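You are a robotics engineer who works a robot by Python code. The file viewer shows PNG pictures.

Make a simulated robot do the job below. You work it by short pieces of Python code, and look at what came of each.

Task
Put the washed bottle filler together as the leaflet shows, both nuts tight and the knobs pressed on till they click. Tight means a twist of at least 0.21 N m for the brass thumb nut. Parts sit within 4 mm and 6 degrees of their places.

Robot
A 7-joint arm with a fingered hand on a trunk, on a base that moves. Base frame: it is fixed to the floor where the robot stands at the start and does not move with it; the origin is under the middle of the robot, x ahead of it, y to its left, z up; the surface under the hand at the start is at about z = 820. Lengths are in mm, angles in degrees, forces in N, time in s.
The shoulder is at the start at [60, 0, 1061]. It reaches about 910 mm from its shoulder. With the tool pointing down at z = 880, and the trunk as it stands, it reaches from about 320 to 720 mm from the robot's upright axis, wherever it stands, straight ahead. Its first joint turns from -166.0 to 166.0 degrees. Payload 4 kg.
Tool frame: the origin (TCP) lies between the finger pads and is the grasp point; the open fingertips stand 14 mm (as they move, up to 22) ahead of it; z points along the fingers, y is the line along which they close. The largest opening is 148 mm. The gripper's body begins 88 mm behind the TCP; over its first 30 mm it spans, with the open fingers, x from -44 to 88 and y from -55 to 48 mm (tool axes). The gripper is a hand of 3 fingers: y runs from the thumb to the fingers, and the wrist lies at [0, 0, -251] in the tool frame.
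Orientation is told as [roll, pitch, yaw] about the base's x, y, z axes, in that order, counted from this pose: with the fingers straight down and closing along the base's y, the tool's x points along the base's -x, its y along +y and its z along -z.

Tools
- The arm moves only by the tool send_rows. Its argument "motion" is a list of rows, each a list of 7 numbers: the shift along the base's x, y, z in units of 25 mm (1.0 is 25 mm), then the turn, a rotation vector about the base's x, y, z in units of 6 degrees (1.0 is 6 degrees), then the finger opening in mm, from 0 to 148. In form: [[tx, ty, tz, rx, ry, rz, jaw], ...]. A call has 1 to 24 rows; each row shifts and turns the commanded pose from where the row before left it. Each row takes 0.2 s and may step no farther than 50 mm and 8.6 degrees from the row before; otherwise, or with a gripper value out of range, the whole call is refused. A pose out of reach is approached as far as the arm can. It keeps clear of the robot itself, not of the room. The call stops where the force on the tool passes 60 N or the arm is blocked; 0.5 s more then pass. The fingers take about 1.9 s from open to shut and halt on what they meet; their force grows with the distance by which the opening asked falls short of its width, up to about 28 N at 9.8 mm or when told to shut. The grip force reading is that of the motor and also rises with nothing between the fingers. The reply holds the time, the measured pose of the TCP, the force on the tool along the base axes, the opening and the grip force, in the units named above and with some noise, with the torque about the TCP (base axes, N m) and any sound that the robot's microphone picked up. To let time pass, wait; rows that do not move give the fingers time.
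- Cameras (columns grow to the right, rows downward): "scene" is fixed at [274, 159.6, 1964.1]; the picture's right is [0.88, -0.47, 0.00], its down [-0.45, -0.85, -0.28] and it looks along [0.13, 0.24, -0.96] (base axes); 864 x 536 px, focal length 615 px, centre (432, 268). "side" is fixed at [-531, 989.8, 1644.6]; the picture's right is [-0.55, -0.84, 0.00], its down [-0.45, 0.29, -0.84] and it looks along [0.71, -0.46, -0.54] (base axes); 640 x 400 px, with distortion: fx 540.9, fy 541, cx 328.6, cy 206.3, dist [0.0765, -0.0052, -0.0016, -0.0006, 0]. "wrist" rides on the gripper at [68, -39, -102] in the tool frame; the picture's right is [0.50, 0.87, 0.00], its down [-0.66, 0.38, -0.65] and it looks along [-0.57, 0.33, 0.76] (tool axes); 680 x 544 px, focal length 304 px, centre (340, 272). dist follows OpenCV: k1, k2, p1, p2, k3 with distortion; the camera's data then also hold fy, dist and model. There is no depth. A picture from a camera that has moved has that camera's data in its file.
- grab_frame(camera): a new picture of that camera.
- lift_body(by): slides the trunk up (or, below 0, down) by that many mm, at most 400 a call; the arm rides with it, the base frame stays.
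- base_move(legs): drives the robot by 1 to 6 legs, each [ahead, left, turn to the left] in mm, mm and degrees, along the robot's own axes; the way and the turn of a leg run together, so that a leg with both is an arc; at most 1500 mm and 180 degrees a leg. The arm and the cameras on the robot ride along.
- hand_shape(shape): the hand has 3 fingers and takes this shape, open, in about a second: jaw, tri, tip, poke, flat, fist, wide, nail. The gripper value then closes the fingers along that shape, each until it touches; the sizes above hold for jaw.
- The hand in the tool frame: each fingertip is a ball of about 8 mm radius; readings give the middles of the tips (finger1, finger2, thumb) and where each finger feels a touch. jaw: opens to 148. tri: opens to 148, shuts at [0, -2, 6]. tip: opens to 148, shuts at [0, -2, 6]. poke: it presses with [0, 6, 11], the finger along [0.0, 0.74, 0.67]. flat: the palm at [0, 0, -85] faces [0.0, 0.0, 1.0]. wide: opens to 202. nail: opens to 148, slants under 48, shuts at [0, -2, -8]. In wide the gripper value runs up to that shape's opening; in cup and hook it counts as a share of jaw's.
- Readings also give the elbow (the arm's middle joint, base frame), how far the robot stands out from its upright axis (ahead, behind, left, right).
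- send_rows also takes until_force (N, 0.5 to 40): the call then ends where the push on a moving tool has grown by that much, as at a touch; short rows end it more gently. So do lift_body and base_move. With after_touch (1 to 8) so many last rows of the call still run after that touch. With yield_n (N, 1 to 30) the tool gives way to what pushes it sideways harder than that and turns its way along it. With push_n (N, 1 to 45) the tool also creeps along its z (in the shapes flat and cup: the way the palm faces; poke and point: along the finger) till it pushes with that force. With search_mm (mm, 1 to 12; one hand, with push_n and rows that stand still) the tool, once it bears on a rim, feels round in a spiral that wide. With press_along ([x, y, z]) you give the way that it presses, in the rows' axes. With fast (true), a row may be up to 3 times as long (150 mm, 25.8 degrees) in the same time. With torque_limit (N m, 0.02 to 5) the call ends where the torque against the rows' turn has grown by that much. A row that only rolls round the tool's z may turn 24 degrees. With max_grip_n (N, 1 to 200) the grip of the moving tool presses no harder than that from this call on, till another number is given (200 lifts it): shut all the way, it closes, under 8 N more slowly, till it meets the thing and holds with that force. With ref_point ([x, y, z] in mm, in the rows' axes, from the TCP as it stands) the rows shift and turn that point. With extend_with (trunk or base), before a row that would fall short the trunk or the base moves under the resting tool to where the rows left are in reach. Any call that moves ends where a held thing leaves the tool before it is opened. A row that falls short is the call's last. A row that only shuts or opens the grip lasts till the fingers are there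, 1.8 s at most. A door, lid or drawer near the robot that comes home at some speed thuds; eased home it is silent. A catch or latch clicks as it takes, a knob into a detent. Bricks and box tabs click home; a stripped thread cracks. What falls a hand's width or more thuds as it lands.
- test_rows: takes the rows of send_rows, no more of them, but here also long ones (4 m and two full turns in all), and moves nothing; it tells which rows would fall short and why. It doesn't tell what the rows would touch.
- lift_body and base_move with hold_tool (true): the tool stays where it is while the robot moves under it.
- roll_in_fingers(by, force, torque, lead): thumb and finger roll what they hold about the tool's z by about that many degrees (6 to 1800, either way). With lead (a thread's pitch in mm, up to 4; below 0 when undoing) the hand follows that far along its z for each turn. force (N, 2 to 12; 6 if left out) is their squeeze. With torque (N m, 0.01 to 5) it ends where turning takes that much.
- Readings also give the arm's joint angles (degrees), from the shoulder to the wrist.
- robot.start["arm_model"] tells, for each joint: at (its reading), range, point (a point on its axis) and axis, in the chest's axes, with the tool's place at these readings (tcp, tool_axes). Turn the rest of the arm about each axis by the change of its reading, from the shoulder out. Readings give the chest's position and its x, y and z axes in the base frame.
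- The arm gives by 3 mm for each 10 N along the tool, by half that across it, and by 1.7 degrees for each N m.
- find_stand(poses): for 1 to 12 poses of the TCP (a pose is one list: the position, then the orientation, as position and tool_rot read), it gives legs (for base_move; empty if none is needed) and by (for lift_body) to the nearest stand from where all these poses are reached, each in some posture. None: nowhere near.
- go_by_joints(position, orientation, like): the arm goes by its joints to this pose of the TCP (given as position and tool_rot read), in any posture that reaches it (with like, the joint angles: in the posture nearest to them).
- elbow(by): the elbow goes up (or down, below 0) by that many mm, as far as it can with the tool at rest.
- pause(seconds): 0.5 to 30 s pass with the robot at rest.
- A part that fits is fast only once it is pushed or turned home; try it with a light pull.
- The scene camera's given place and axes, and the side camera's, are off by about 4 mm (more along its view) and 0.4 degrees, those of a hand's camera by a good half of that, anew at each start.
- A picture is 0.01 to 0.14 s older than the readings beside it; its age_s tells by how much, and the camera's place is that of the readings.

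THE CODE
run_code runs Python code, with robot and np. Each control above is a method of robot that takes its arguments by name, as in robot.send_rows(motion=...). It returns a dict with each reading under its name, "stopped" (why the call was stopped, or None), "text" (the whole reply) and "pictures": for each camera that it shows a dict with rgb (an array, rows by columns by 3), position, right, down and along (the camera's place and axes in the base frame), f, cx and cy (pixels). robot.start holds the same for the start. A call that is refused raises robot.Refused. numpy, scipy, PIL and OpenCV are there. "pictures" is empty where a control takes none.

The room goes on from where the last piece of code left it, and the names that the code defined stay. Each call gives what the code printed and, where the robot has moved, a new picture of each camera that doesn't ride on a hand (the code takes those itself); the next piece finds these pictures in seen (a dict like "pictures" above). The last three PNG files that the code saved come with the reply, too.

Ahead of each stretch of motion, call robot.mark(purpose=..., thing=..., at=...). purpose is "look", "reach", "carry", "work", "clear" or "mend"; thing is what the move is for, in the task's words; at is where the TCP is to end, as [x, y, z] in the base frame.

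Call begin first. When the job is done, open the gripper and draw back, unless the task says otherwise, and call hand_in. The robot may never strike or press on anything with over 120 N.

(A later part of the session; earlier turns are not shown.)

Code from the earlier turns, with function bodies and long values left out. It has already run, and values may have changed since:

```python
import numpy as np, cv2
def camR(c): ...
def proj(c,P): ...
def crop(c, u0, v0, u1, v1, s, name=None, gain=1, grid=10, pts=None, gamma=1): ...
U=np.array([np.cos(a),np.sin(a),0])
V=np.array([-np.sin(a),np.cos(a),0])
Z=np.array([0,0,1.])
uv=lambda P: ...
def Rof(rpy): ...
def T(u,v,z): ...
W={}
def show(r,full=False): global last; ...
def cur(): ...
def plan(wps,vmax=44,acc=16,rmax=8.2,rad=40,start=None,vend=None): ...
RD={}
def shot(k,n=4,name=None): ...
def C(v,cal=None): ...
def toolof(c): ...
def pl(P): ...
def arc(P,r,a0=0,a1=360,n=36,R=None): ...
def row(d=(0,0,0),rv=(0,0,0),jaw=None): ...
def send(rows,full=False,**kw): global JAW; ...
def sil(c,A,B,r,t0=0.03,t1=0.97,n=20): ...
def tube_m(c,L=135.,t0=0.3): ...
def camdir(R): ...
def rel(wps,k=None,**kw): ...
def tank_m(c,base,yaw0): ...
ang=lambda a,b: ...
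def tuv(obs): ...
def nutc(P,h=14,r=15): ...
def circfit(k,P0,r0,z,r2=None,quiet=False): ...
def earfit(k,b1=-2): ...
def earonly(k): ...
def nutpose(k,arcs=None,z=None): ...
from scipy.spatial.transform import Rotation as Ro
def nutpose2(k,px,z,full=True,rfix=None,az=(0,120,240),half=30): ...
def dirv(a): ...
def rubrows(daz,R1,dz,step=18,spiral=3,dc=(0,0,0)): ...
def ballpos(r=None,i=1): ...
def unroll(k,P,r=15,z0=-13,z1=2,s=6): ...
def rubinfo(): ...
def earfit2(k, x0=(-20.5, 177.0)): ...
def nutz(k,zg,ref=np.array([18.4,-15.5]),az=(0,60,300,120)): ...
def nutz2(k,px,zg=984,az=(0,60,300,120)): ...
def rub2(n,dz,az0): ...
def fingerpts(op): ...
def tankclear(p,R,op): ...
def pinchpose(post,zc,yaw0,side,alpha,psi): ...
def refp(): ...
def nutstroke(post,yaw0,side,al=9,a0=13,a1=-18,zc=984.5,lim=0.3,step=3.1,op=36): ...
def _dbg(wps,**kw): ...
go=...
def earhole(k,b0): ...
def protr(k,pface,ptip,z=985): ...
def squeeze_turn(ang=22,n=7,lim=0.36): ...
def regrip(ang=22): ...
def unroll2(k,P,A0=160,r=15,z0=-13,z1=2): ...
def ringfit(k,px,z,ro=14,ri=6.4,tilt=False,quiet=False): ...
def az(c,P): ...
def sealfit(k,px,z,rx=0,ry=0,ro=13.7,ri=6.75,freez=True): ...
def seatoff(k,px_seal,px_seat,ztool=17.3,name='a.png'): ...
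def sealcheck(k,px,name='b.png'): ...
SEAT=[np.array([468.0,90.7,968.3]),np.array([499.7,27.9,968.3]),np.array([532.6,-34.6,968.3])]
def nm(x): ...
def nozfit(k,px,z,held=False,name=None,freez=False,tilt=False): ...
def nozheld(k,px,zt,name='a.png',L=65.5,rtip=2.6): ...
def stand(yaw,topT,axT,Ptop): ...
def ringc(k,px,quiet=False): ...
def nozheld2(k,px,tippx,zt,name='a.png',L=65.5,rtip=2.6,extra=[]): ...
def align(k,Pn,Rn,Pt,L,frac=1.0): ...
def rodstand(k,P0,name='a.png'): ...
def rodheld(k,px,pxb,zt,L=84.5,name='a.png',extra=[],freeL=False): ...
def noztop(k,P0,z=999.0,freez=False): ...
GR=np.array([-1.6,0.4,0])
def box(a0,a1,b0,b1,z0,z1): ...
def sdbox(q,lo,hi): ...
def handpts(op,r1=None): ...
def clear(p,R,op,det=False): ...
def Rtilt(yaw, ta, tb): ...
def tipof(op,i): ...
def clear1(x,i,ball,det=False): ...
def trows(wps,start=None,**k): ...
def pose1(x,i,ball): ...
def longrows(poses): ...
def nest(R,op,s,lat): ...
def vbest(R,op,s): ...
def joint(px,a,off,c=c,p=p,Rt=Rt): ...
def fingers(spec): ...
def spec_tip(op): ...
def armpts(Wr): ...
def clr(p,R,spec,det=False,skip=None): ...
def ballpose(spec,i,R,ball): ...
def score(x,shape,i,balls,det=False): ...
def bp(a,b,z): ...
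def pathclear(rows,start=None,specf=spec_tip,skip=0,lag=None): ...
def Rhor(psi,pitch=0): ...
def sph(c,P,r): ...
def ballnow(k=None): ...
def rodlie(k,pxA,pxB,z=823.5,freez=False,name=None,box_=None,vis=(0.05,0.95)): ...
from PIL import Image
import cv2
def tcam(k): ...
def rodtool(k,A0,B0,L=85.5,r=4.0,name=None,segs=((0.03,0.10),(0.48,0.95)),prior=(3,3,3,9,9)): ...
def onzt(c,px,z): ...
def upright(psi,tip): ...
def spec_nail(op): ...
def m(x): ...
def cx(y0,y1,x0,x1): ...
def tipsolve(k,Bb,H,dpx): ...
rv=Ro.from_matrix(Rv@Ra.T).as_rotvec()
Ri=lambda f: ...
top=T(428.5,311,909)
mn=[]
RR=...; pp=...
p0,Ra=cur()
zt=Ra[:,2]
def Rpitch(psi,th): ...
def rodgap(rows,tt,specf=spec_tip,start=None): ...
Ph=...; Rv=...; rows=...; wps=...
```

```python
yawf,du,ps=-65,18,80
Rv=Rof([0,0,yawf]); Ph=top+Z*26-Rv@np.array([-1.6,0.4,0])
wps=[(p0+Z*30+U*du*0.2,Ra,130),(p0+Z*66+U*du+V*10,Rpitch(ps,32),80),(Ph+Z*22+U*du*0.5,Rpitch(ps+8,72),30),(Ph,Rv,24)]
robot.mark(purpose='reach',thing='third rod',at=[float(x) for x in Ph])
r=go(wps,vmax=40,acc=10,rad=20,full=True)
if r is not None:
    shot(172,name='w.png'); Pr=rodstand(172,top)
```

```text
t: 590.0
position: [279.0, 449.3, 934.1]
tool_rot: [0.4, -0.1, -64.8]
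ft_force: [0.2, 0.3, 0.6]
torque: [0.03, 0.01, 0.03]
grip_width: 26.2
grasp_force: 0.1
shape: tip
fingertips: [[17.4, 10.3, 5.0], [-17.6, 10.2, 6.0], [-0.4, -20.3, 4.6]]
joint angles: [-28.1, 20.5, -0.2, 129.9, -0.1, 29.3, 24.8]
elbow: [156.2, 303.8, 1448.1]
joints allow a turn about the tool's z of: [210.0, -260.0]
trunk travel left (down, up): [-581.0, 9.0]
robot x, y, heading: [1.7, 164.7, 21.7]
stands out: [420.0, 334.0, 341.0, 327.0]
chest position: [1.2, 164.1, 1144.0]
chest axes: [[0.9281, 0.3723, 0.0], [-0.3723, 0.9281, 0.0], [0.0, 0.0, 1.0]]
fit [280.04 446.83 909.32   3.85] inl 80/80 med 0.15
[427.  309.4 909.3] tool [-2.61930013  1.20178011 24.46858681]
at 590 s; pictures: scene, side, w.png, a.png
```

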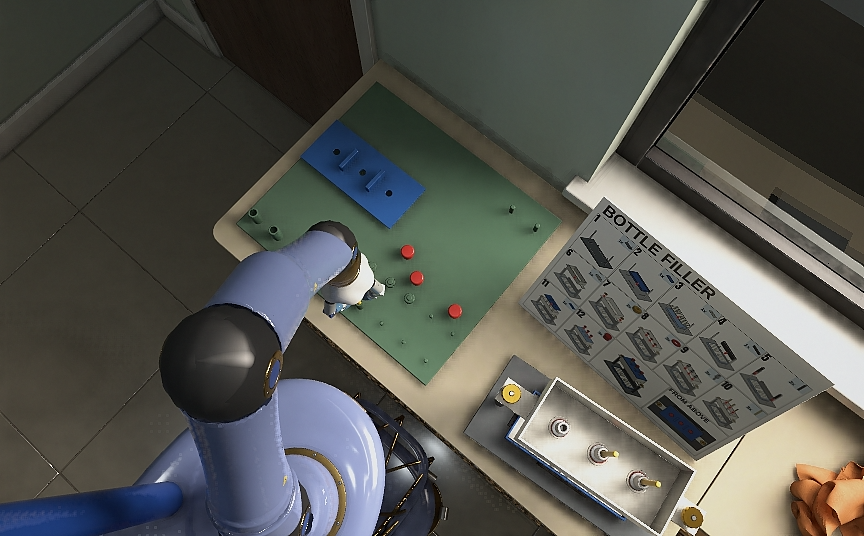

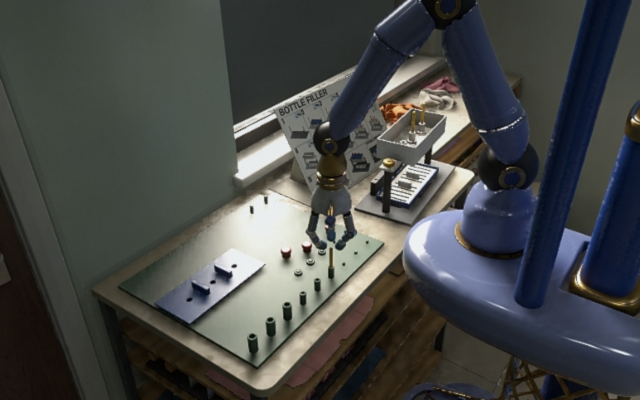

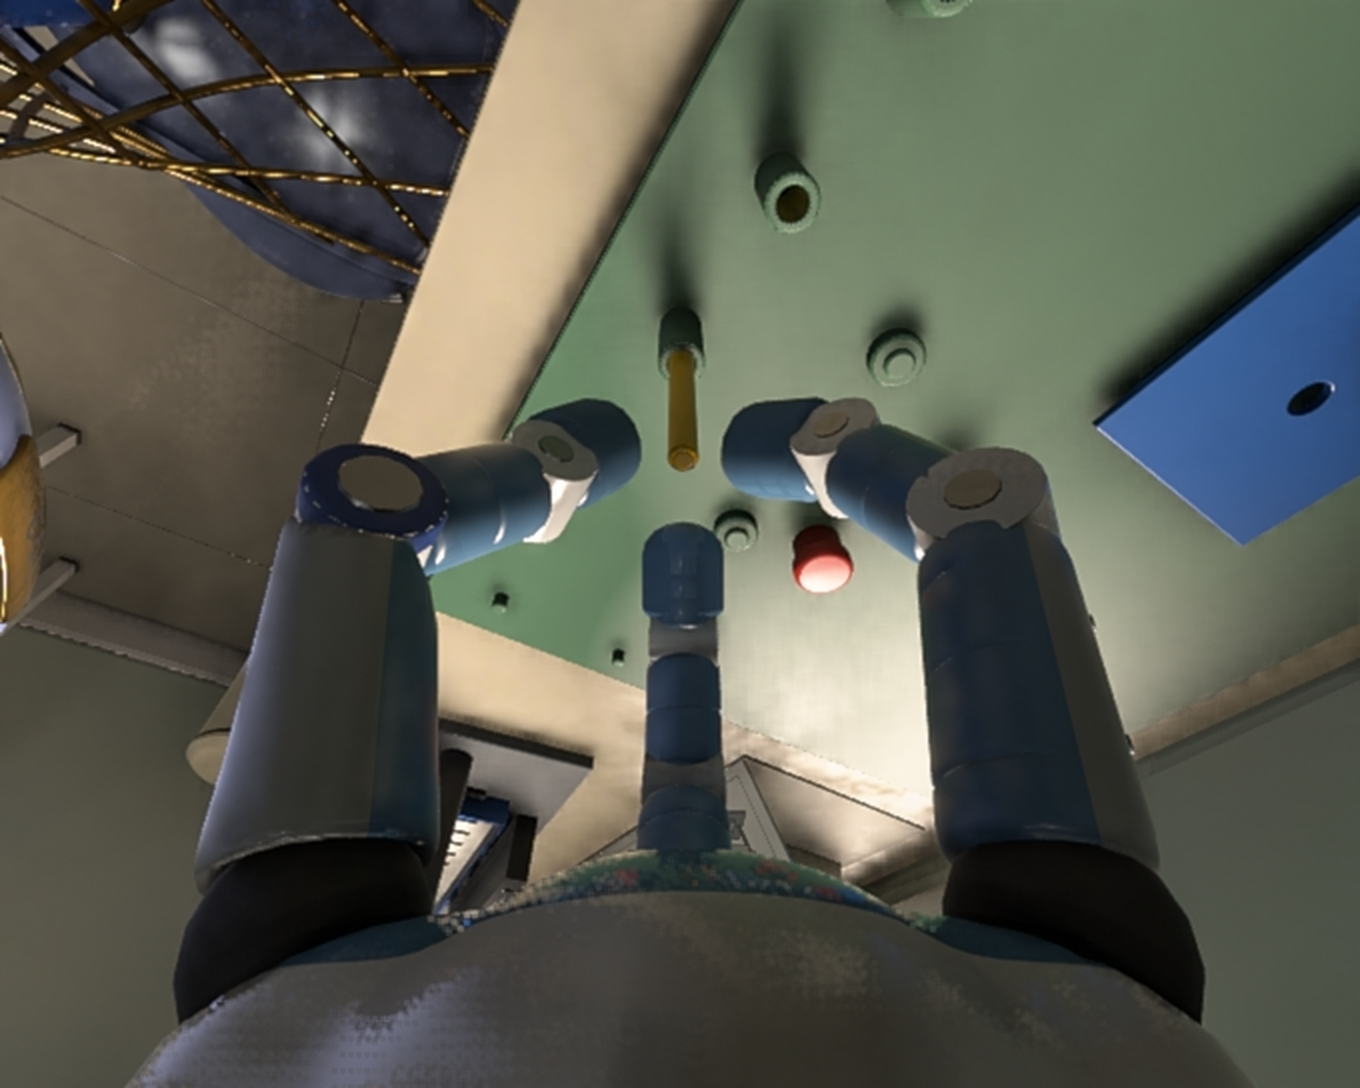

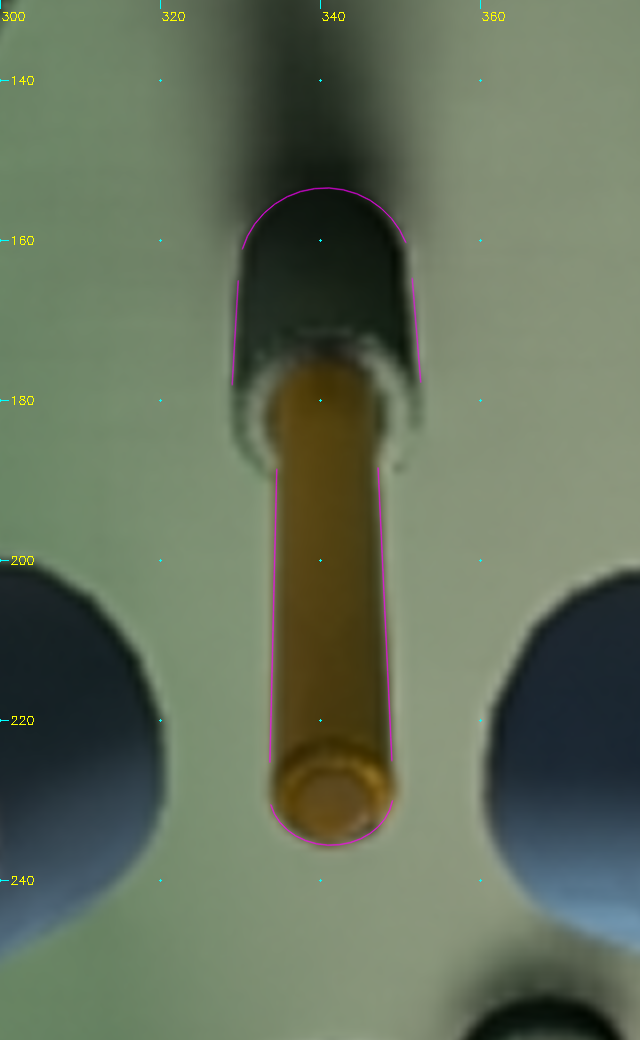

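```python
p,Rt=toolof(W[172]); d=Pr-(p+Rt@np.array([-1.6,0.4,-4.5])); print(d)
p0,_=cur(); robot.mark(purpose='reach',thing='third rod',at=[float(x) for x in p0+d])
r=go([(p0+[d[0],d[1],d[2]*0.4],None,None),(p0+d,None,20)],vmax=14,acc=5,rad=5)
if r is not None and not r['stopped']:
    r=send([row(jaw=0)],max_grip_n=8); print(r['fingertips'])
    print('earlier',RD[148]['fingertips'],RD[148]['grip_width'],RD[149]['fingertips'],RD[149]['grip_width'],RD[149]['grasp_force'])
    shot(173); Image.fromarray(np.hstack([crop(C(k),300,160,380,290,6,None,gamma=0.6) for k in (148,173)])).save('a.png')
```

```text
[  1.27510057  -0.53211387 -28.96466501]
t 591.5 stop None pos [280.2, 450.1, 902.5] uv [428.4 312.4 902.5] rot [0.4, 0.0, -64.9] F [-0.7, 0.2, -0.1] M [-0.01, -0.02, 0.01] w 21.4 g 0.1
    {"joints allow a turn about the tool's z of": [210.0, -260.0]}
t 592.9 stop None pos [280.3, 450.1, 902.2] uv [428.5 312.3 902.2] rot [0.4, 0.0, -64.9] F [1.0, -0.4, 0.5] M [-0.02, 0.02, 0.01] w 6.6 g 8.3
    {'mean force': [0.01, -0.07, 0.28], 'touch': [[3.2, 1.8, 5.4], [-3.3, 2.1, 5.4], [0.2, -3.8, 5.2]], "joints allow a turn about the tool's z of": [210.0, -260.0]}
[[7.9, 5.5, 4.4], [-8.3, 5.3, 4.7], [0.4, -10.0, 5.2]]
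earlier [[7.7, 3.3, 6.0], [-8.9, 5.8, 6.2], [0.3, -9.9, 5.0]] 5.1 [[8.1, 4.4, 4.4], [-8.9, 5.8, 6.2], [0.3, -9.9, 5.0]] 5.0 7.7
at 593 s; pictures: scene, side, a.png
```

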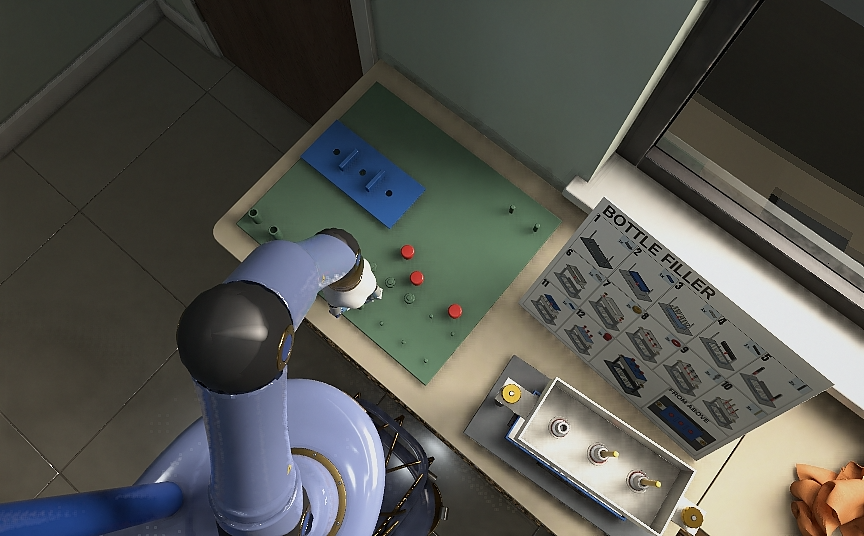

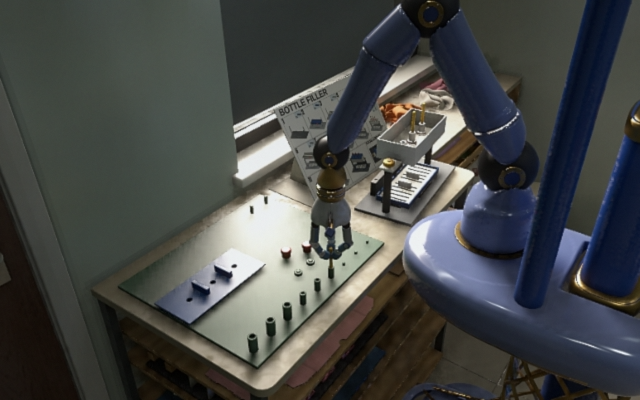

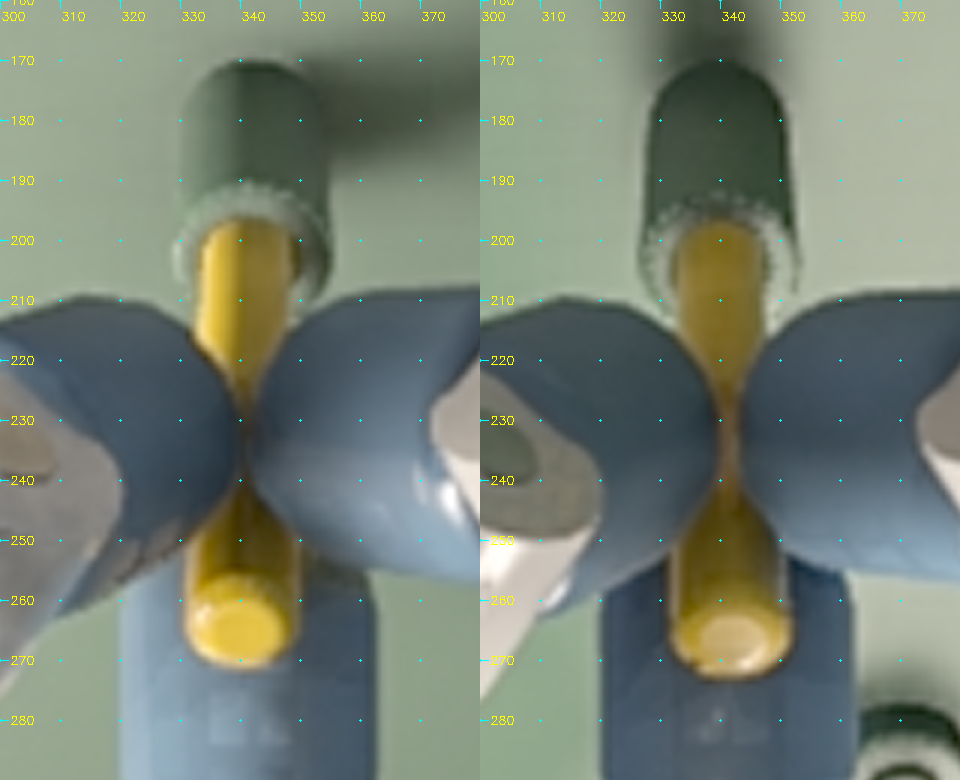

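```python
p0,_=cur(); robot.mark(purpose='carry',thing='third rod',at=[float(SEAT[0][0]),float(SEAT[0][1]),1057.0])
r=go([(p0+Z*54,None,None)],vmax=20,acc=6); print(r['fingertips'])
shot(174); Pn,Rn=rodheld(174,(341.5,266.5),(340.5,174.5),-5.0,L=85.5)
```

```text
t 594.5 stop None pos [281.6, 449.3, 957.7] uv [429.4 311.1 957.7] rot [0.3, 0.0, -64.8] F [0.4, -0.3, -0.6] M [0.0, 0.0, 0.0] w 6.8 g 8.1
    {'touch': [[3.5, 2.1, 4.8], [-3.2, 1.7, 5.4], [-0.3, -3.9, 4.6]], "joints allow a turn about the tool's z of": [210.0, -260.0]}
[[7.9, 5.5, 4.4], [-8.3, 5.3, 4.7], [0.4, -10.0, 5.2]]
fit [ 2.8200e+02  4.4812e+02  9.6423e+02 -4.0000e-01  7.8000e-01] inl 65/62 med 0.20
top [-2.17008845  1.33716207 -4.99228316] axis(tool) [-1.01296502e-05 -2.00092483e-02  9.99799795e-01] tip [280.84220335 447.52024514 878.73625278] tilt [-0.40375258  0.77753683]
at 595 s; pictures: scene, side, a.png
```

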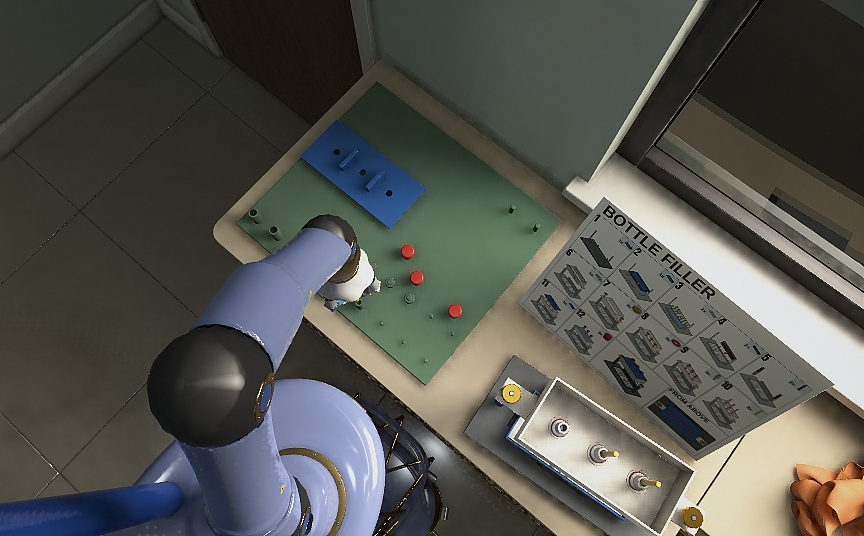

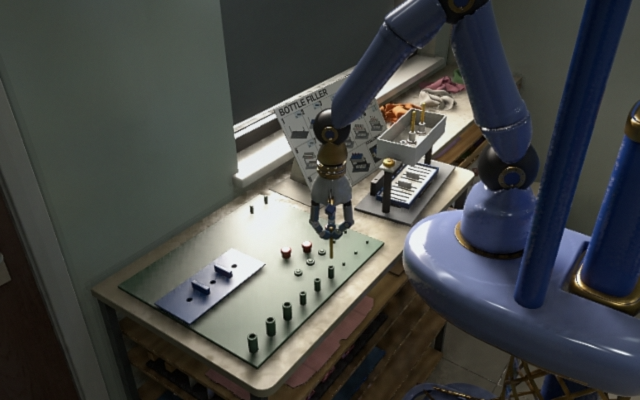

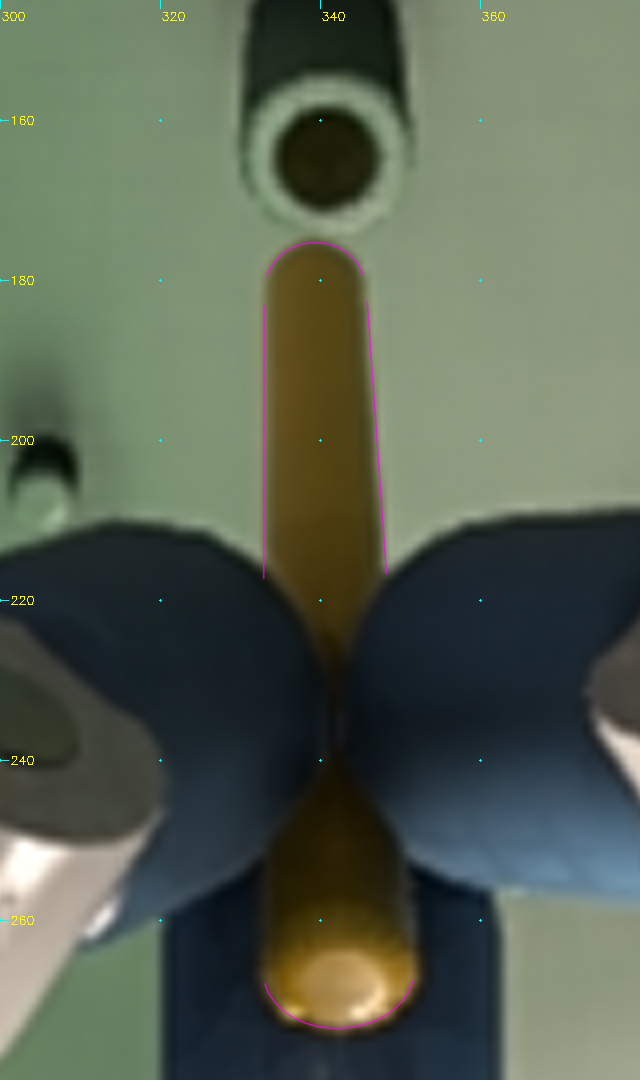

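```python
p,Rt=toolof(W[174]); topT=Rt.T@(Pn-p); axT=Rt.T@-Rn[:,2]
S=np.array([SEAT[0][0],SEAT[0][1],1093.5]); Pf,Rf=stand(-75,topT,axT,S); p0,Ra=cur()
mid=p0+(Pf-p0)*0.45; mid[2]=1112; pre=Pf+(p0-Pf)*0.0; pre[2]=1126
wps=[(mid,None,None),(pre,Rf,None),(Pf,Rf,None)]
rows=plan(wps,vmax=38,acc=10,rad=[60,22]); pp=p0.copy()
for q in rows: pp=pp+25*np.array(q[:3]); print(pl(pp-Z*80.5).round(0),end='')
r=go(wps,vmax=38,acc=10,rad=[60,22])
if r is not None:
    print(r['fingertips']); shot(175,name='w.png'); Nz=noztop(175,np.r_[SEAT[0][:2],999]); c=C(175)
    Pn,Rn=rodheld(175,(341.5,266.5),(340,174.5),-5.0,L=85.5,extra=[arc(Nz,8.6)[0],arc(Nz,5.55)[0]])
    print(align(175,Pn,Rn,Nz,85.5,0.6))
```

```text
[ -2. 469. 881.][ -2. 457. 892.][ -2. 437. 908.][ -2. 411. 931.][ -2. 384. 954.][ -2. 357. 977.][  -1.  330. 1000.][-1.000e+00  3.000e+02  1.018e+03][-1.00e+00  2.66e+02  1.03e+03][-1.000e+00  2.310e+02  1.035e+03][-1.000e+00  1.960e+02  1.038e+03][  -0.  160. 1040.][  -0.  125. 1042.][   0.   90. 1044.][   0.   72. 1030.][   0.   72. 1015.][   0.   72. 1008.]t 598.3 stop None pos [464.4, 93.2, 1089.5] uv [ 465.5  -87.6 1089.5] rot [1.4, -0.1, -75.1] F [0.0, -0.2, 0.5] M [-0.02, 0.01, 0.0] w 6.0 g 8.6
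    {'touch': [[2.9, 1.8, 5.4], [-2.8, 1.4, 5.0], [0.2, -3.8, 5.3]], "joints allow a turn about the tool's z of": [250.0, -140.0]}
[[7.7, 3.6, 4.7], [-8.0, 4.7, 4.9], [0.4, -10.0, 5.2]]
fit [467.62  88.27 999.  ] inl 37/48 med 0.21
fit [ 4.66100e+02  9.14100e+01  1.09407e+03 -3.00000e-02  1.90000e-01] inl 47/62 med 0.16
top [-2.01091091  1.23465714 -4.97158382] axis(tool) [ 6.03763343e-04 -2.70406562e-02  9.99634152e-01] tip [ 465.80935545   91.36836862 1008.57241632] tilt [-0.0308239   0.19396794]
(array([ 1.64340466, -3.12258273,  0.        ]), array([ 0.0184943 , -0.11638054,  0.        ]))
at 598 s; pictures: scene, side, w.png, a.png
```

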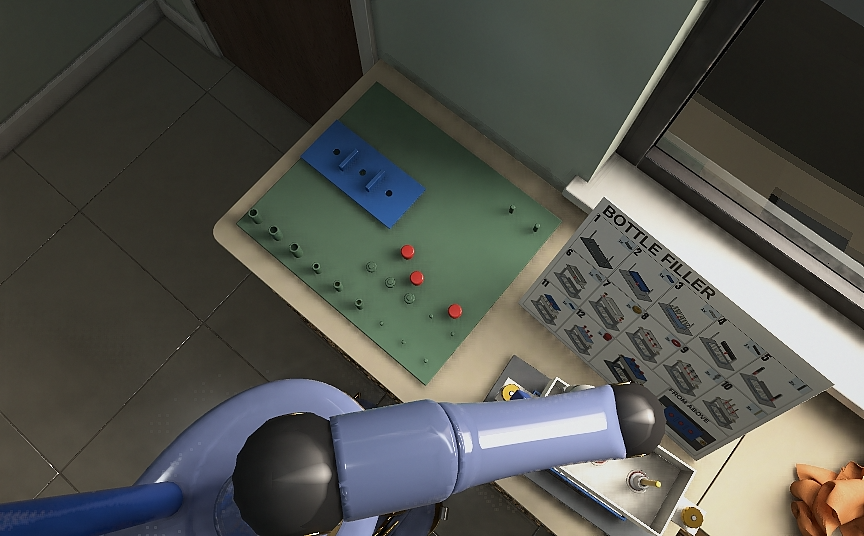

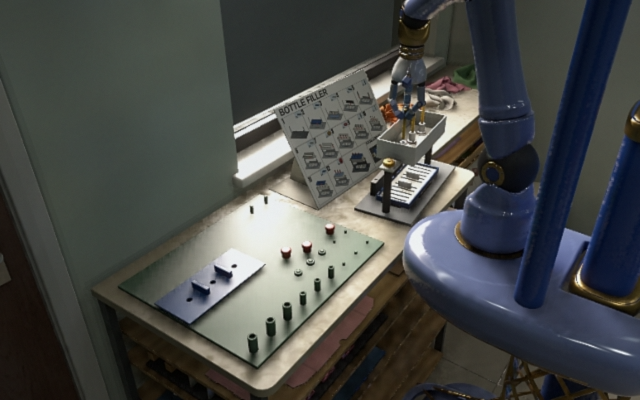

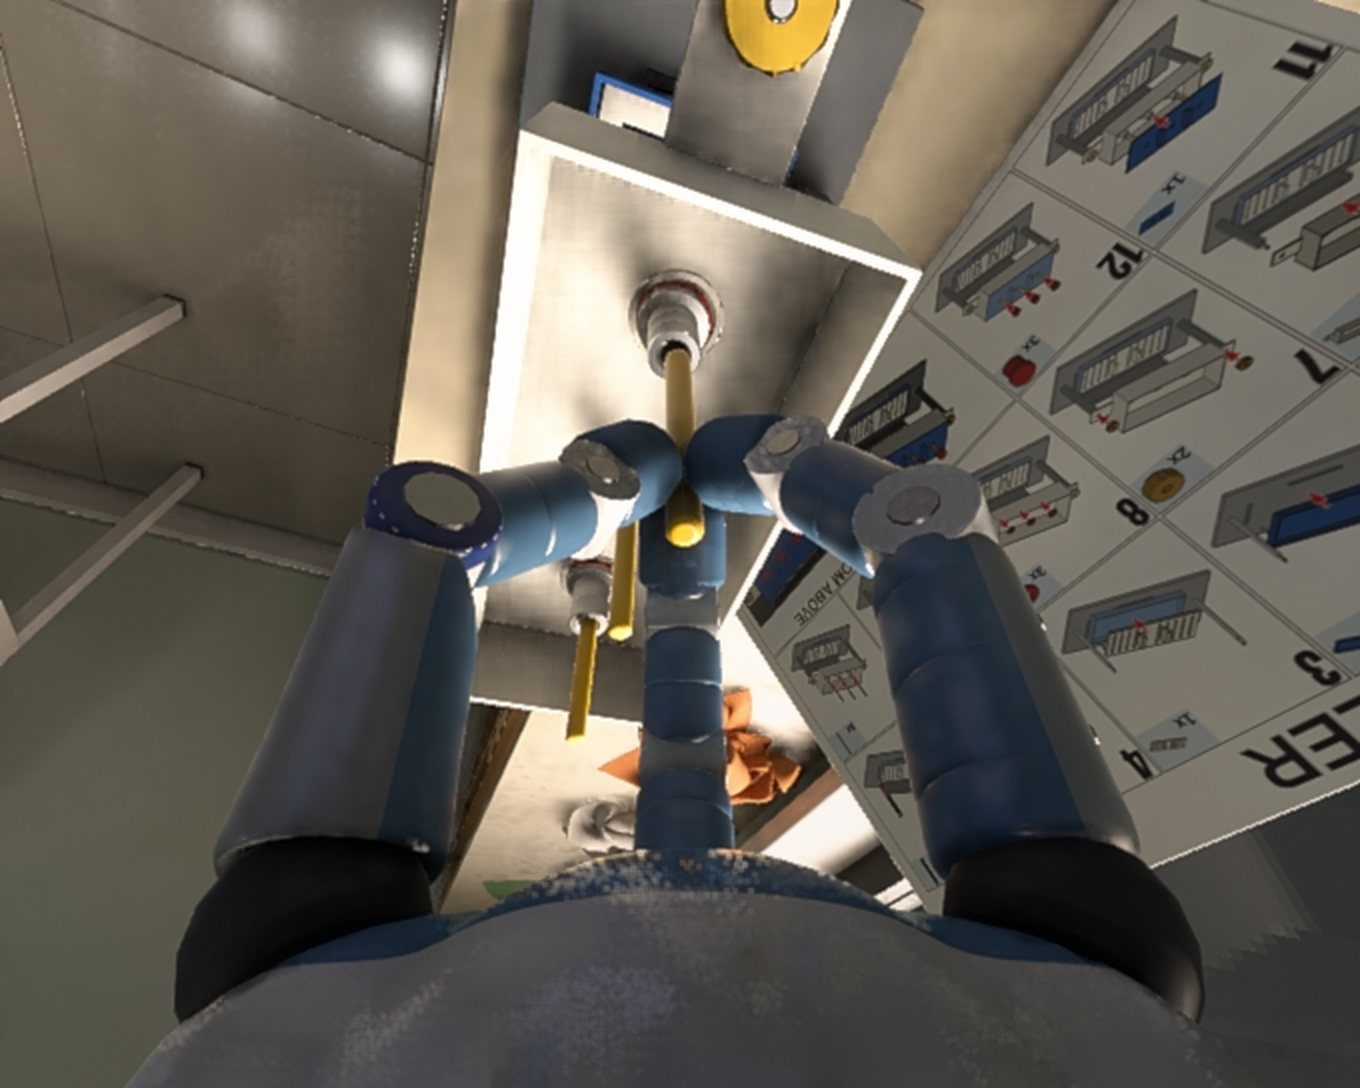

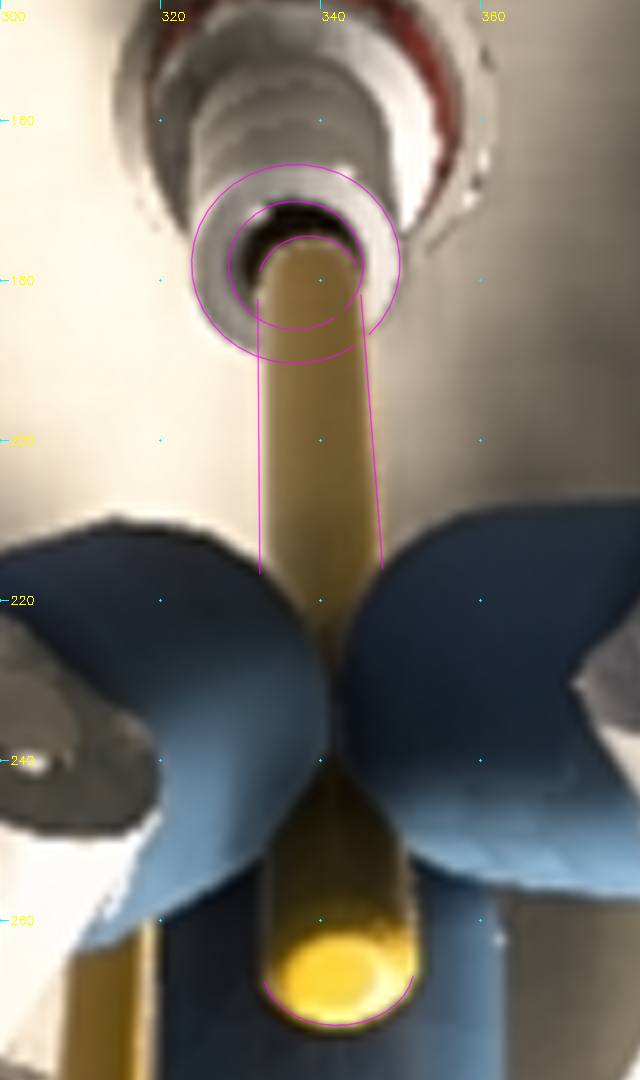

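```python
d,rv=align(175,Pn,Rn,Nz,85.5,0.6)
rows=[row(d*0.6+[0,0,-2],rv),row(d*0.4+[0,0,-3]),row((0,0,-3)),row((0,0,-3)),row((0,0,-4)),row((0,0,-5)),row((0,0,-5)),row((0,0,-4)),row((0,0,-3)),row((0,0,-2)),row((0,0,-2)),row((0,0,-2))]
r=send(rows,until_force=3); print(r['fingertips'])
shot(176); crop(C(176),290,150,390,290,7,'a.png',gamma=0.7);
```

```text
t 601.4 stop stopped in row 12: the force on the tool changed by as much as was asked; the commanded pose now lies on the row's line, as far along as the tool got pos [467.0, 90.3, 1054.9] uv [ 466.8  -91.2 1054.9] rot [1.4, -0.1, -75.1] F [0.7, 0.9, 1.7] M [0.02, 0.03, 0.01] w 6.3 g 7.9
    {'touch': [[3.0, 2.6, 5.0], [-2.3, 0.5, 5.0], [0.2, -3.3, 5.2]], "joints allow a turn about the tool's z of": [250.0, -140.0], 'stopped in row 12': "the force on the tool changed by as much as was asked; the commanded pose now lies on the row's line, as far along as the tool got"}
[[7.7, 3.6, 4.7], [-8.0, 4.7, 4.9], [0.4, -10.0, 5.2]]
at 601 s; pictures: scene, side, a.png
```

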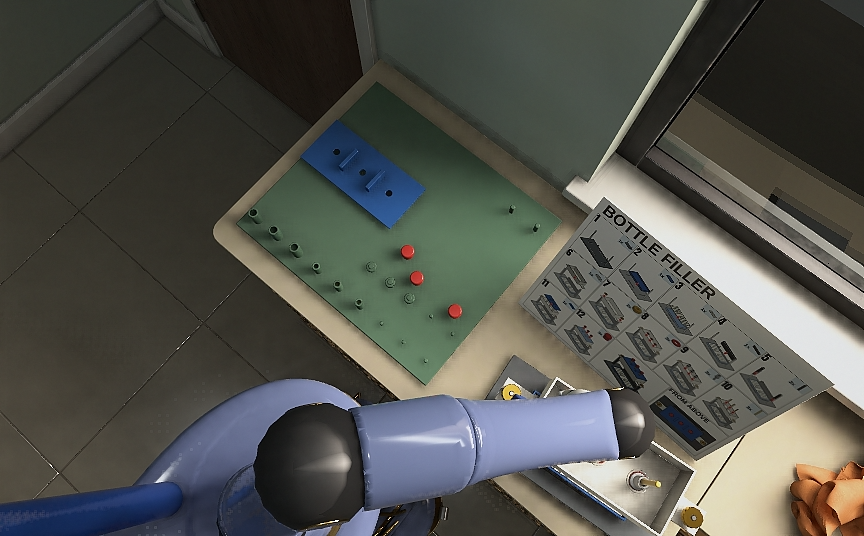

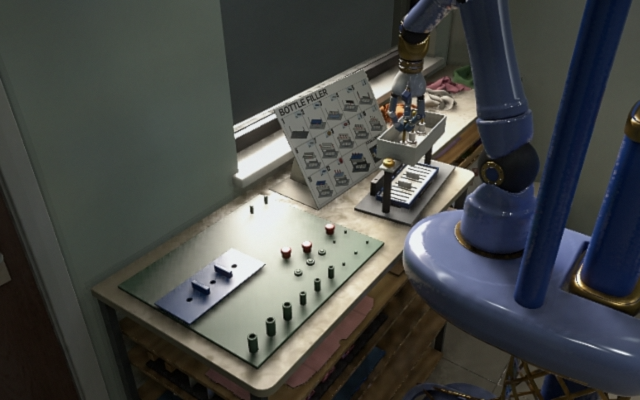

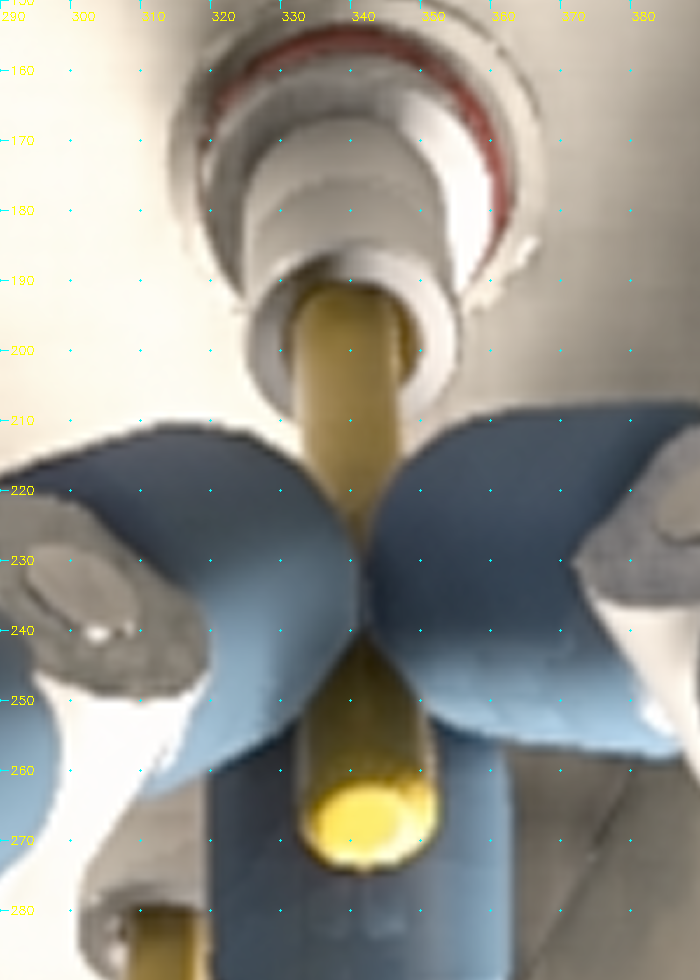

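```python
robot.mark(purpose='clear',thing='third rod',at=[float(x) for x in cur()[0]+Z*55])
r=send([row(jaw=24)]); shot(177,name='w.png')
for k in sorted(x for x in RD if isinstance(x,int)):
    q=RD[k]
    if k<75 and q.get('grasp_force',0)>3: print(k,q.get('shape'),q['position'],q['tool_rot'],q['grip_width'],q['grasp_force'],q['fingertips'],q['ft_force'])
```

```text
t 602.6 stop None pos [467.0, 90.3, 1054.4] uv [ 466.8  -91.2 1054.4] rot [1.4, -0.1, -75.1] F [-0.8, 0.0, 0.8] M [-0.01, 0.02, 0.02] w 24.3 g 0.0
    {'mean force': [0.09, -0.25, 0.85], "joints allow a turn about the tool's z of": [250.0, -140.0]}
6 jaw [525.8, 444.0, 843.4] [0.1, 0.1, -68.1] 135.7 15.2 [[64.2, 38.6, 6.8], [-62.7, 37.7, 7.1], [0.3, -75.3, 6.2]] [-0.3, 0.9, 0.5]
7 jaw [525.1, 446.7, 889.8] [-0.2, -0.4, -68.0] 126.7 15.5 [[53.3, 34.3, 9.8], [-51.2, 34.7, 8.5], [-0.3, -75.0, 5.8]] [0.9, -0.9, -1.7]
8 jaw [527.0, 14.6, 870.0] [-0.2, 0.4, -63.1] 124.4 12.3 [[52.2, 34.0, 9.0], [-52.2, 33.6, 8.4], [-0.4, -77.1, 5.5]] [-0.4, 0.4, 0.4]
9 jaw [530.2, 19.7, 854.8] [1.5, 0.5, -62.8] 125.6 14.2 [[52.2, 34.0, 9.0], [-51.9, 34.1, 9.8], [-0.4, -77.1, 5.5]] [-0.2, -0.2, -0.2]
13 jaw [311.5, 624.8, 853.2] [0.1, 0.0, 22.1] 10.0 17.9 [[4.1, 5.1, 5.3], [-6.9, 4.6, 4.4], [-0.2, -14.2, 5.3]] [0.4, 0.6, -1.3]
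14 jaw [312.0, 625.3, 887.0] [0.1, 0.0, 22.1] 9.0 17.8 [[4.1, 5.1, 5.3], [-6.9, 4.6, 4.4], [0.2, -13.5, 4.8]] [-0.4, -0.7, -0.8]
15 jaw [511.6, 6.5, 876.4] [1.0, 0.3, 28.2] 9.1 18.4 [[4.1, 5.1, 5.3], [-6.9, 4.6, 4.4], [0.2, -13.5, 4.8]] [-0.8, 0.4, -1.5]
16 jaw [510.5, 2.7, 859.0] [2.1, 0.1, 29.0] 9.1 18.1 [[3.0, 4.9, 5.0], [-6.9, 4.6, 4.4], [0.2, -13.5, 4.8]] [0.1, -0.4, -1.3]
19 jaw [265.8, 584.5, 926.0] [-0.1, -0.1, -68.5] 19.7 17.7 [[6.6, 7.8, 3.2], [-6.9, 8.9, 2.0], [-0.6, -17.2, 5.6]] [0.3, 0.7, -0.6]
20 jaw [568.7, 78.4, 921.6] [-3.1, -1.0, -62.2] 20.1 18.1 [[7.4, 6.5, 1.6], [-6.2, 7.1, 1.4], [0.5, -18.6, 5.7]] [0.4, 0.0, -1.8]
21 jaw [561.7, 70.9, 868.1] [-2.0, -2.5, -62.5] 19.8 17.9 [[5.5, 8.4, 2.4], [-5.3, 7.8, 2.0], [0.0, -18.2, 4.7]] [-0.7, -0.1, -1.7]
24 jaw [631.0, 478.9, 945.3] [-0.1, 0.1, -68.3] 20.4 9.9 [[14.1, 7.9, 5.4], [-14.8, 7.0, 4.8], [-0.2, -16.2, 4.9]] [0.0, 0.2, 0.7]
25 jaw [630.5, 478.7, 990.0] [0.0, 0.1, -68.3] 20.3 9.7 [[15.5, 7.4, 4.6], [-13.5, 7.8, 6.1], [-0.2, -16.2, 4.9]] [1.2, 0.5, -0.9]
26 jaw [432.9, 166.5, 1128.3] [0.9, -0.9, -67.9] 20.2 9.9 [[15.5, 7.4, 4.6], [-13.5, 7.8, 6.1], [-0.4, -15.5, 5.2]] [0.0, 0.2, -1.2]
27 jaw [425.6, 172.8, 1090.7] [1.0, 0.3, -67.9] 20.6 10.3 [[15.4, 9.5, 4.9], [-13.5, 7.8, 6.1], [-0.4, -15.5, 5.2]] [-0.1, 0.8, -0.2]
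28 jaw [427.0, 172.4, 948.2] [1.1, 0.2, -67.9] 21.5 13.9 [[13.8, 8.4, 4.6], [-13.5, 7.8, 6.1], [0.8, -15.0, 4.4]] [2.4, -1.3, -0.7]
30 jaw [578.5, -119.1, 1129.9] [0.1, 0.0, -67.9] 18.6 9.5 [[15.9, 10.0, 5.5], [-13.9, 8.1, 4.5], [-0.2, -12.9, 4.5]] [-0.2, 0.5, 0.5]
31 jaw [570.7, -115.6, 1089.9] [1.4, -0.1, -67.9] 17.5 10.0 [[14.3, 9.9, 4.9], [-13.7, 8.7, 5.1], [0.1, -14.8, 5.2]] [0.3, -0.1, -0.2]
32 jaw [570.5, -115.5, 937.9] [1.4, -0.1, -68.0] 17.4 9.3 [[15.7, 9.5, 5.0], [-14.8, 8.2, 5.2], [-0.3, -13.0, 5.1]] [-0.1, 0.5, -0.7]
33 jaw [569.5, -116.5, 926.8] [1.5, -0.1, -67.8] 17.7 12.0 [[15.7, 9.5, 5.0], [-14.8, 8.2, 5.2], [-0.3, -13.0, 5.1]] [0.6, -0.6, 1.4]
36 wide [563.3, 683.2, 875.3] [-0.1, -0.1, -68.0] 128.3 21.9 [[49.2, 34.6, 7.4], [-51.7, 34.8, 6.5], [-0.3, -88.7, 2.4]] [0.2, 0.3, -0.9]
37 wide [563.2, 681.6, 891.5] [0.3, -0.1, -68.0] 128.6 22.4 [[49.2, 34.6, 7.4], [-51.7, 34.8, 6.5], [-0.3, -88.7, 2.4]] [0.6, -0.3, -3.0]
38 wide [443.2, 393.8, 1075.3] [0.2, -0.1, -67.8] 128.2 21.7 [[48.7, 35.3, 8.5], [-51.7, 34.8, 6.5], [-0.3, -88.7, 2.4]] [0.9, -0.1, -2.6]
39 wide [521.2, 38.6, 1045.3] [0.4, 0.1, -63.0] 128.1 22.2 [[48.7, 35.3, 8.5], [-51.7, 34.8, 6.5], [-0.3, -88.7, 2.4]] [-0.8, 0.4, -3.0]
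40 wide [519.9, 42.9, 1018.1] [0.4, 0.1, -63.0] 128.1 22.3 [[48.7, 35.3, 8.5], [-51.7, 34.8, 6.5], [-0.3, -88.7, 2.4]] [-0.8, 0.4, -2.0]
41 wide [520.9, 42.4, 1012.7] [0.3, 0.1, -63.0] 128.1 21.7 [[48.7, 35.3, 8.5], [-51.7, 34.8, 6.5], [-0.3, -88.7, 2.4]] [0.0, 0.4, -0.5]
47 tip [352.1, 489.3, 844.5] [0.0, 0.0, -64.8] 26.3 19.9 [[15.7, 9.8, 4.6], [-18.0, 9.4, 4.8], [0.6, -19.0, 4.8]] [-0.5, 0.4, -0.8]
48 tip [435.0, 170.8, 1031.1] [0.0, 0.2, -33.0] 26.5 17.9 [[17.2, 10.1, 4.3], [-17.0, 9.5, 5.0], [0.6, -19.0, 4.8]] [0.6, 0.2, -0.8]
49 tip [427.5, 171.2, 1011.5] [0.0, 0.1, -33.1] 26.5 18.2 [[17.2, 10.1, 4.3], [-17.0, 9.5, 5.0], [0.6, -19.0, 4.8]] [-0.2, 0.4, -0.8]
50 tip [425.5, 169.8, 1004.8] [0.0, 0.1, -33.1] 26.9 19.0 [[17.2, 10.1, 4.3], [-17.0, 9.5, 5.0], [0.6, -19.0, 4.8]] [0.2, 0.2, 1.8]
53 tip [393.8, 255.1, 836.4] [0.1, 0.0, -73.1] 27.9 17.3 [[16.8, 9.9, 5.4], [-18.5, 9.4, 4.9], [0.0, -18.8, 4.8]] [-0.5, 0.1, 0.1]
54 tip [434.4, 172.1, 1026.7] [-0.1, 0.0, -14.9] 28.1 20.8 [[15.3, 9.1, 4.2], [-17.9, 9.3, 5.3], [-0.1, -19.0, 4.5]] [0.2, -0.2, -1.2]
55 tip [425.2, 170.4, 1014.4] [-0.1, -0.1, -14.9] 27.6 14.8 [[17.4, 9.7, 4.0], [-17.0, 10.0, 4.9], [-0.3, -19.4, 5.3]] [0.5, 0.5, 0.0]
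56 tip [426.0, 170.8, 1004.9] [0.1, 0.2, -43.0] 27.7 19.6 [[16.6, 9.1, 3.9], [-17.8, 9.2, 4.4], [-0.1, -18.9, 3.9]] [-0.5, 0.8, 2.6]
72 tip [425.3, 172.2, 988.5] [-6.9, -10.8, -39.3] 25.5 26.2 [[19.6, 5.7, 4.8], [-15.7, 12.1, 4.6], [0.3, -18.3, 4.9]] [-0.2, -0.1, 1.0]
73 tip [424.8, 170.8, 988.4] [-4.6, -7.3, -38.6] 28.5 28.4 [[18.8, 6.1, 4.7], [-15.6, 13.0, 4.9], [0.4, -17.7, 4.1]] [-1.2, -1.2, 1.2]
74 tip [427.1, 171.4, 990.5] [-1.8, -3.2, -46.2] 28.0 27.7 [[15.4, 9.3, 3.5], [-17.3, 10.0, 5.0], [-0.5, -18.3, 5.0]] [2.5, 0.2, 0.5]
at 603 s; pictures: scene, side, w.png
```

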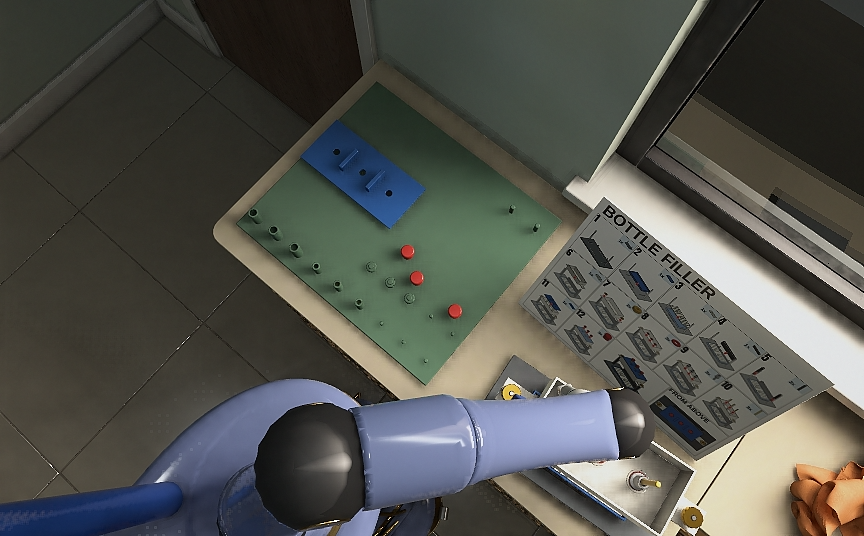

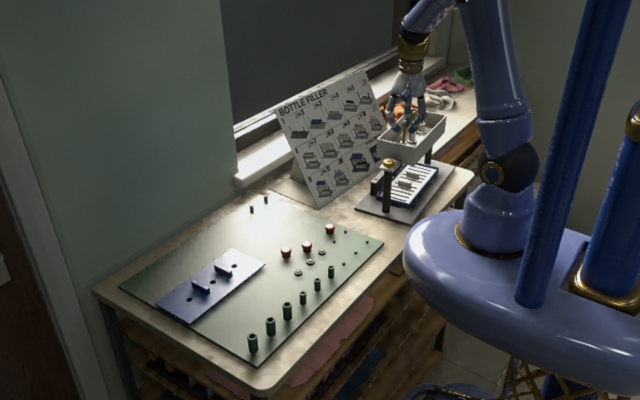

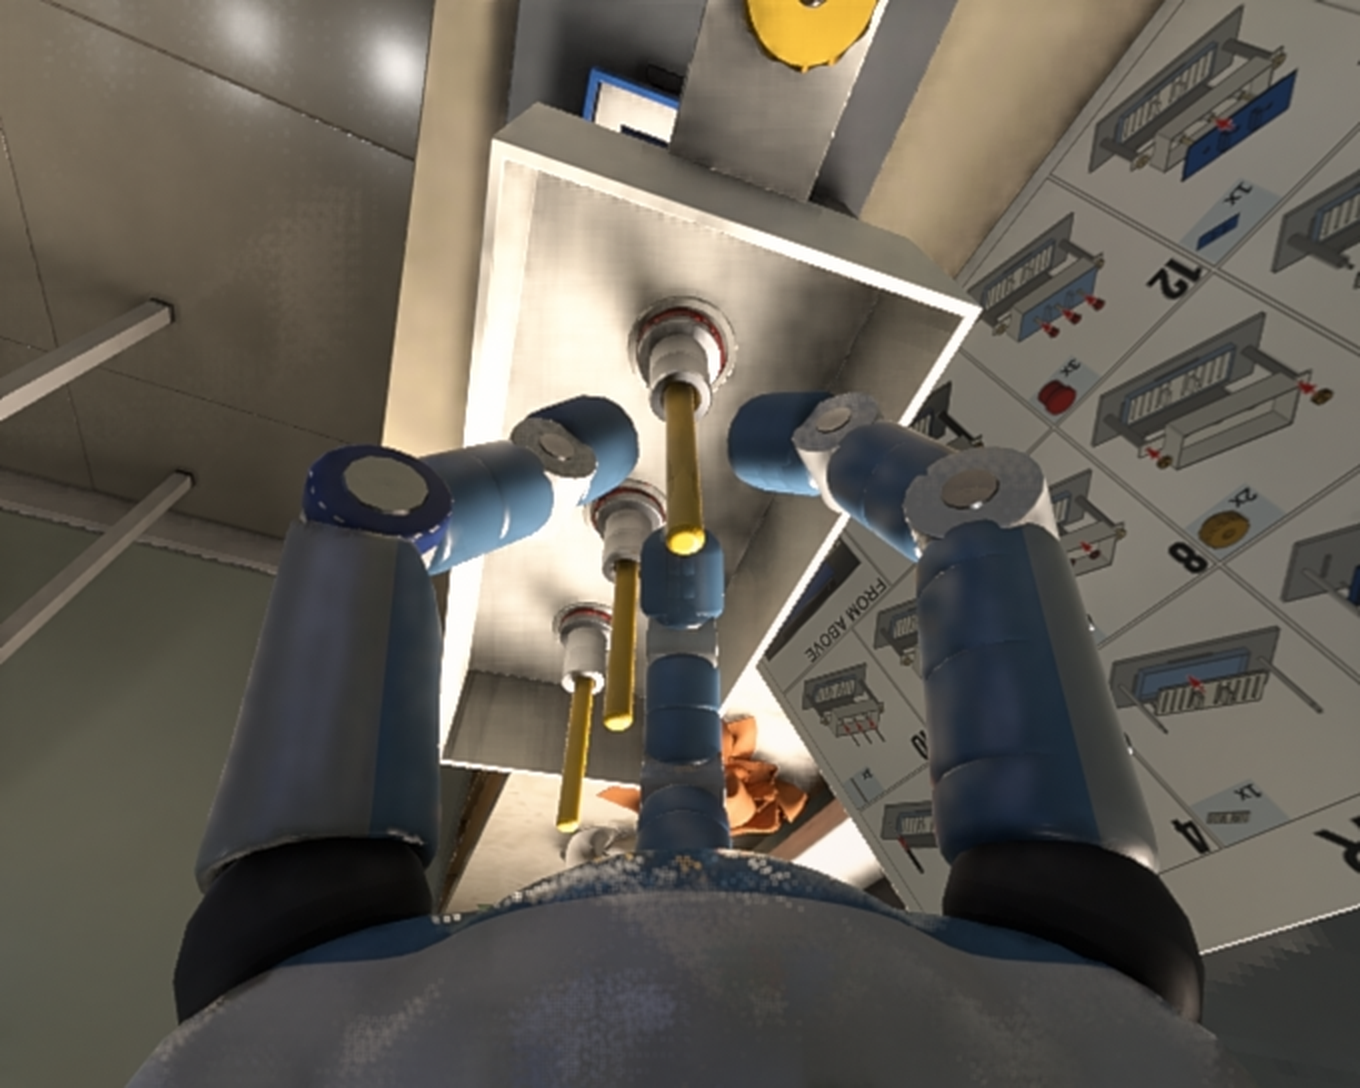

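```python
crop(C(171),315,130,485,285,8,'a.png',gamma=0.6,grid=10)
ks=[k for k in sorted(x for x in W if isinstance(x,int))]
best=[]
for k in ks:
    c=C(k); P=T(633.5,487.5,833); q=proj(c,[P])[0]; d=np.linalg.norm(c['position']-P)
    if (P-c['position'])@camR(c)[2]>0 and -50<q[0]<730 and 0<q[1]<450: best.append((round(d),k,q.round(0),uv(c['position']).round(0)))
best.sort(key=lambda x:x[0]); 
for b in best[:14]: print(b)
ims=[]
for b in best[:6]:
    im=W[b[1]]['rgb'].copy(); cv2.putText(im,str(b[1]),(4,28),0,1,(255,255,0),2); ims.append(im)
Image.fromarray(np.vstack([np.hstack(ims[:3]),np.hstack(ims[3:6])])).save('b.png')
Image.fromarray(np.hstack([W[13]['rgb'],W[16]['rgb'],W[37]['rgb']])).save('c.png')
```

```text
(225, 12, array([295., 365.]), array([455., 421., 952.]))
(227, 13, array([293., 361.]), array([454., 422., 955.]))
(248, 14, array([299., 323.]), array([454., 421., 990.]))
(253, 18, array([625., 283.]), array([422., 513., 969.]))
(263, 11, array([303., 307.]), array([ 452.,  418., 1010.]))
(281, 34, array([350.,  12.]), array([ 626.,  484., 1114.]))
(288, 19, array([567., 226.]), array([ 425.,  512., 1029.]))
(295, 17, array([559., 222.]), array([ 422.,  510., 1038.]))
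(317, 132, array([102., 326.]), array([364., 534., 992.]))
(320, 120, array([448., 367.]), array([358., 506., 995.]))
(320, 121, array([446., 369.]), array([358., 507., 994.]))
(327, 127, array([390., 382.]), array([358., 563., 993.]))
(331, 82, array([229., 433.]), array([408., 274., 947.]))
(332, 131, array([120., 304.]), array([ 362.,  534., 1018.]))
at 603 s; pictures: a.png
```

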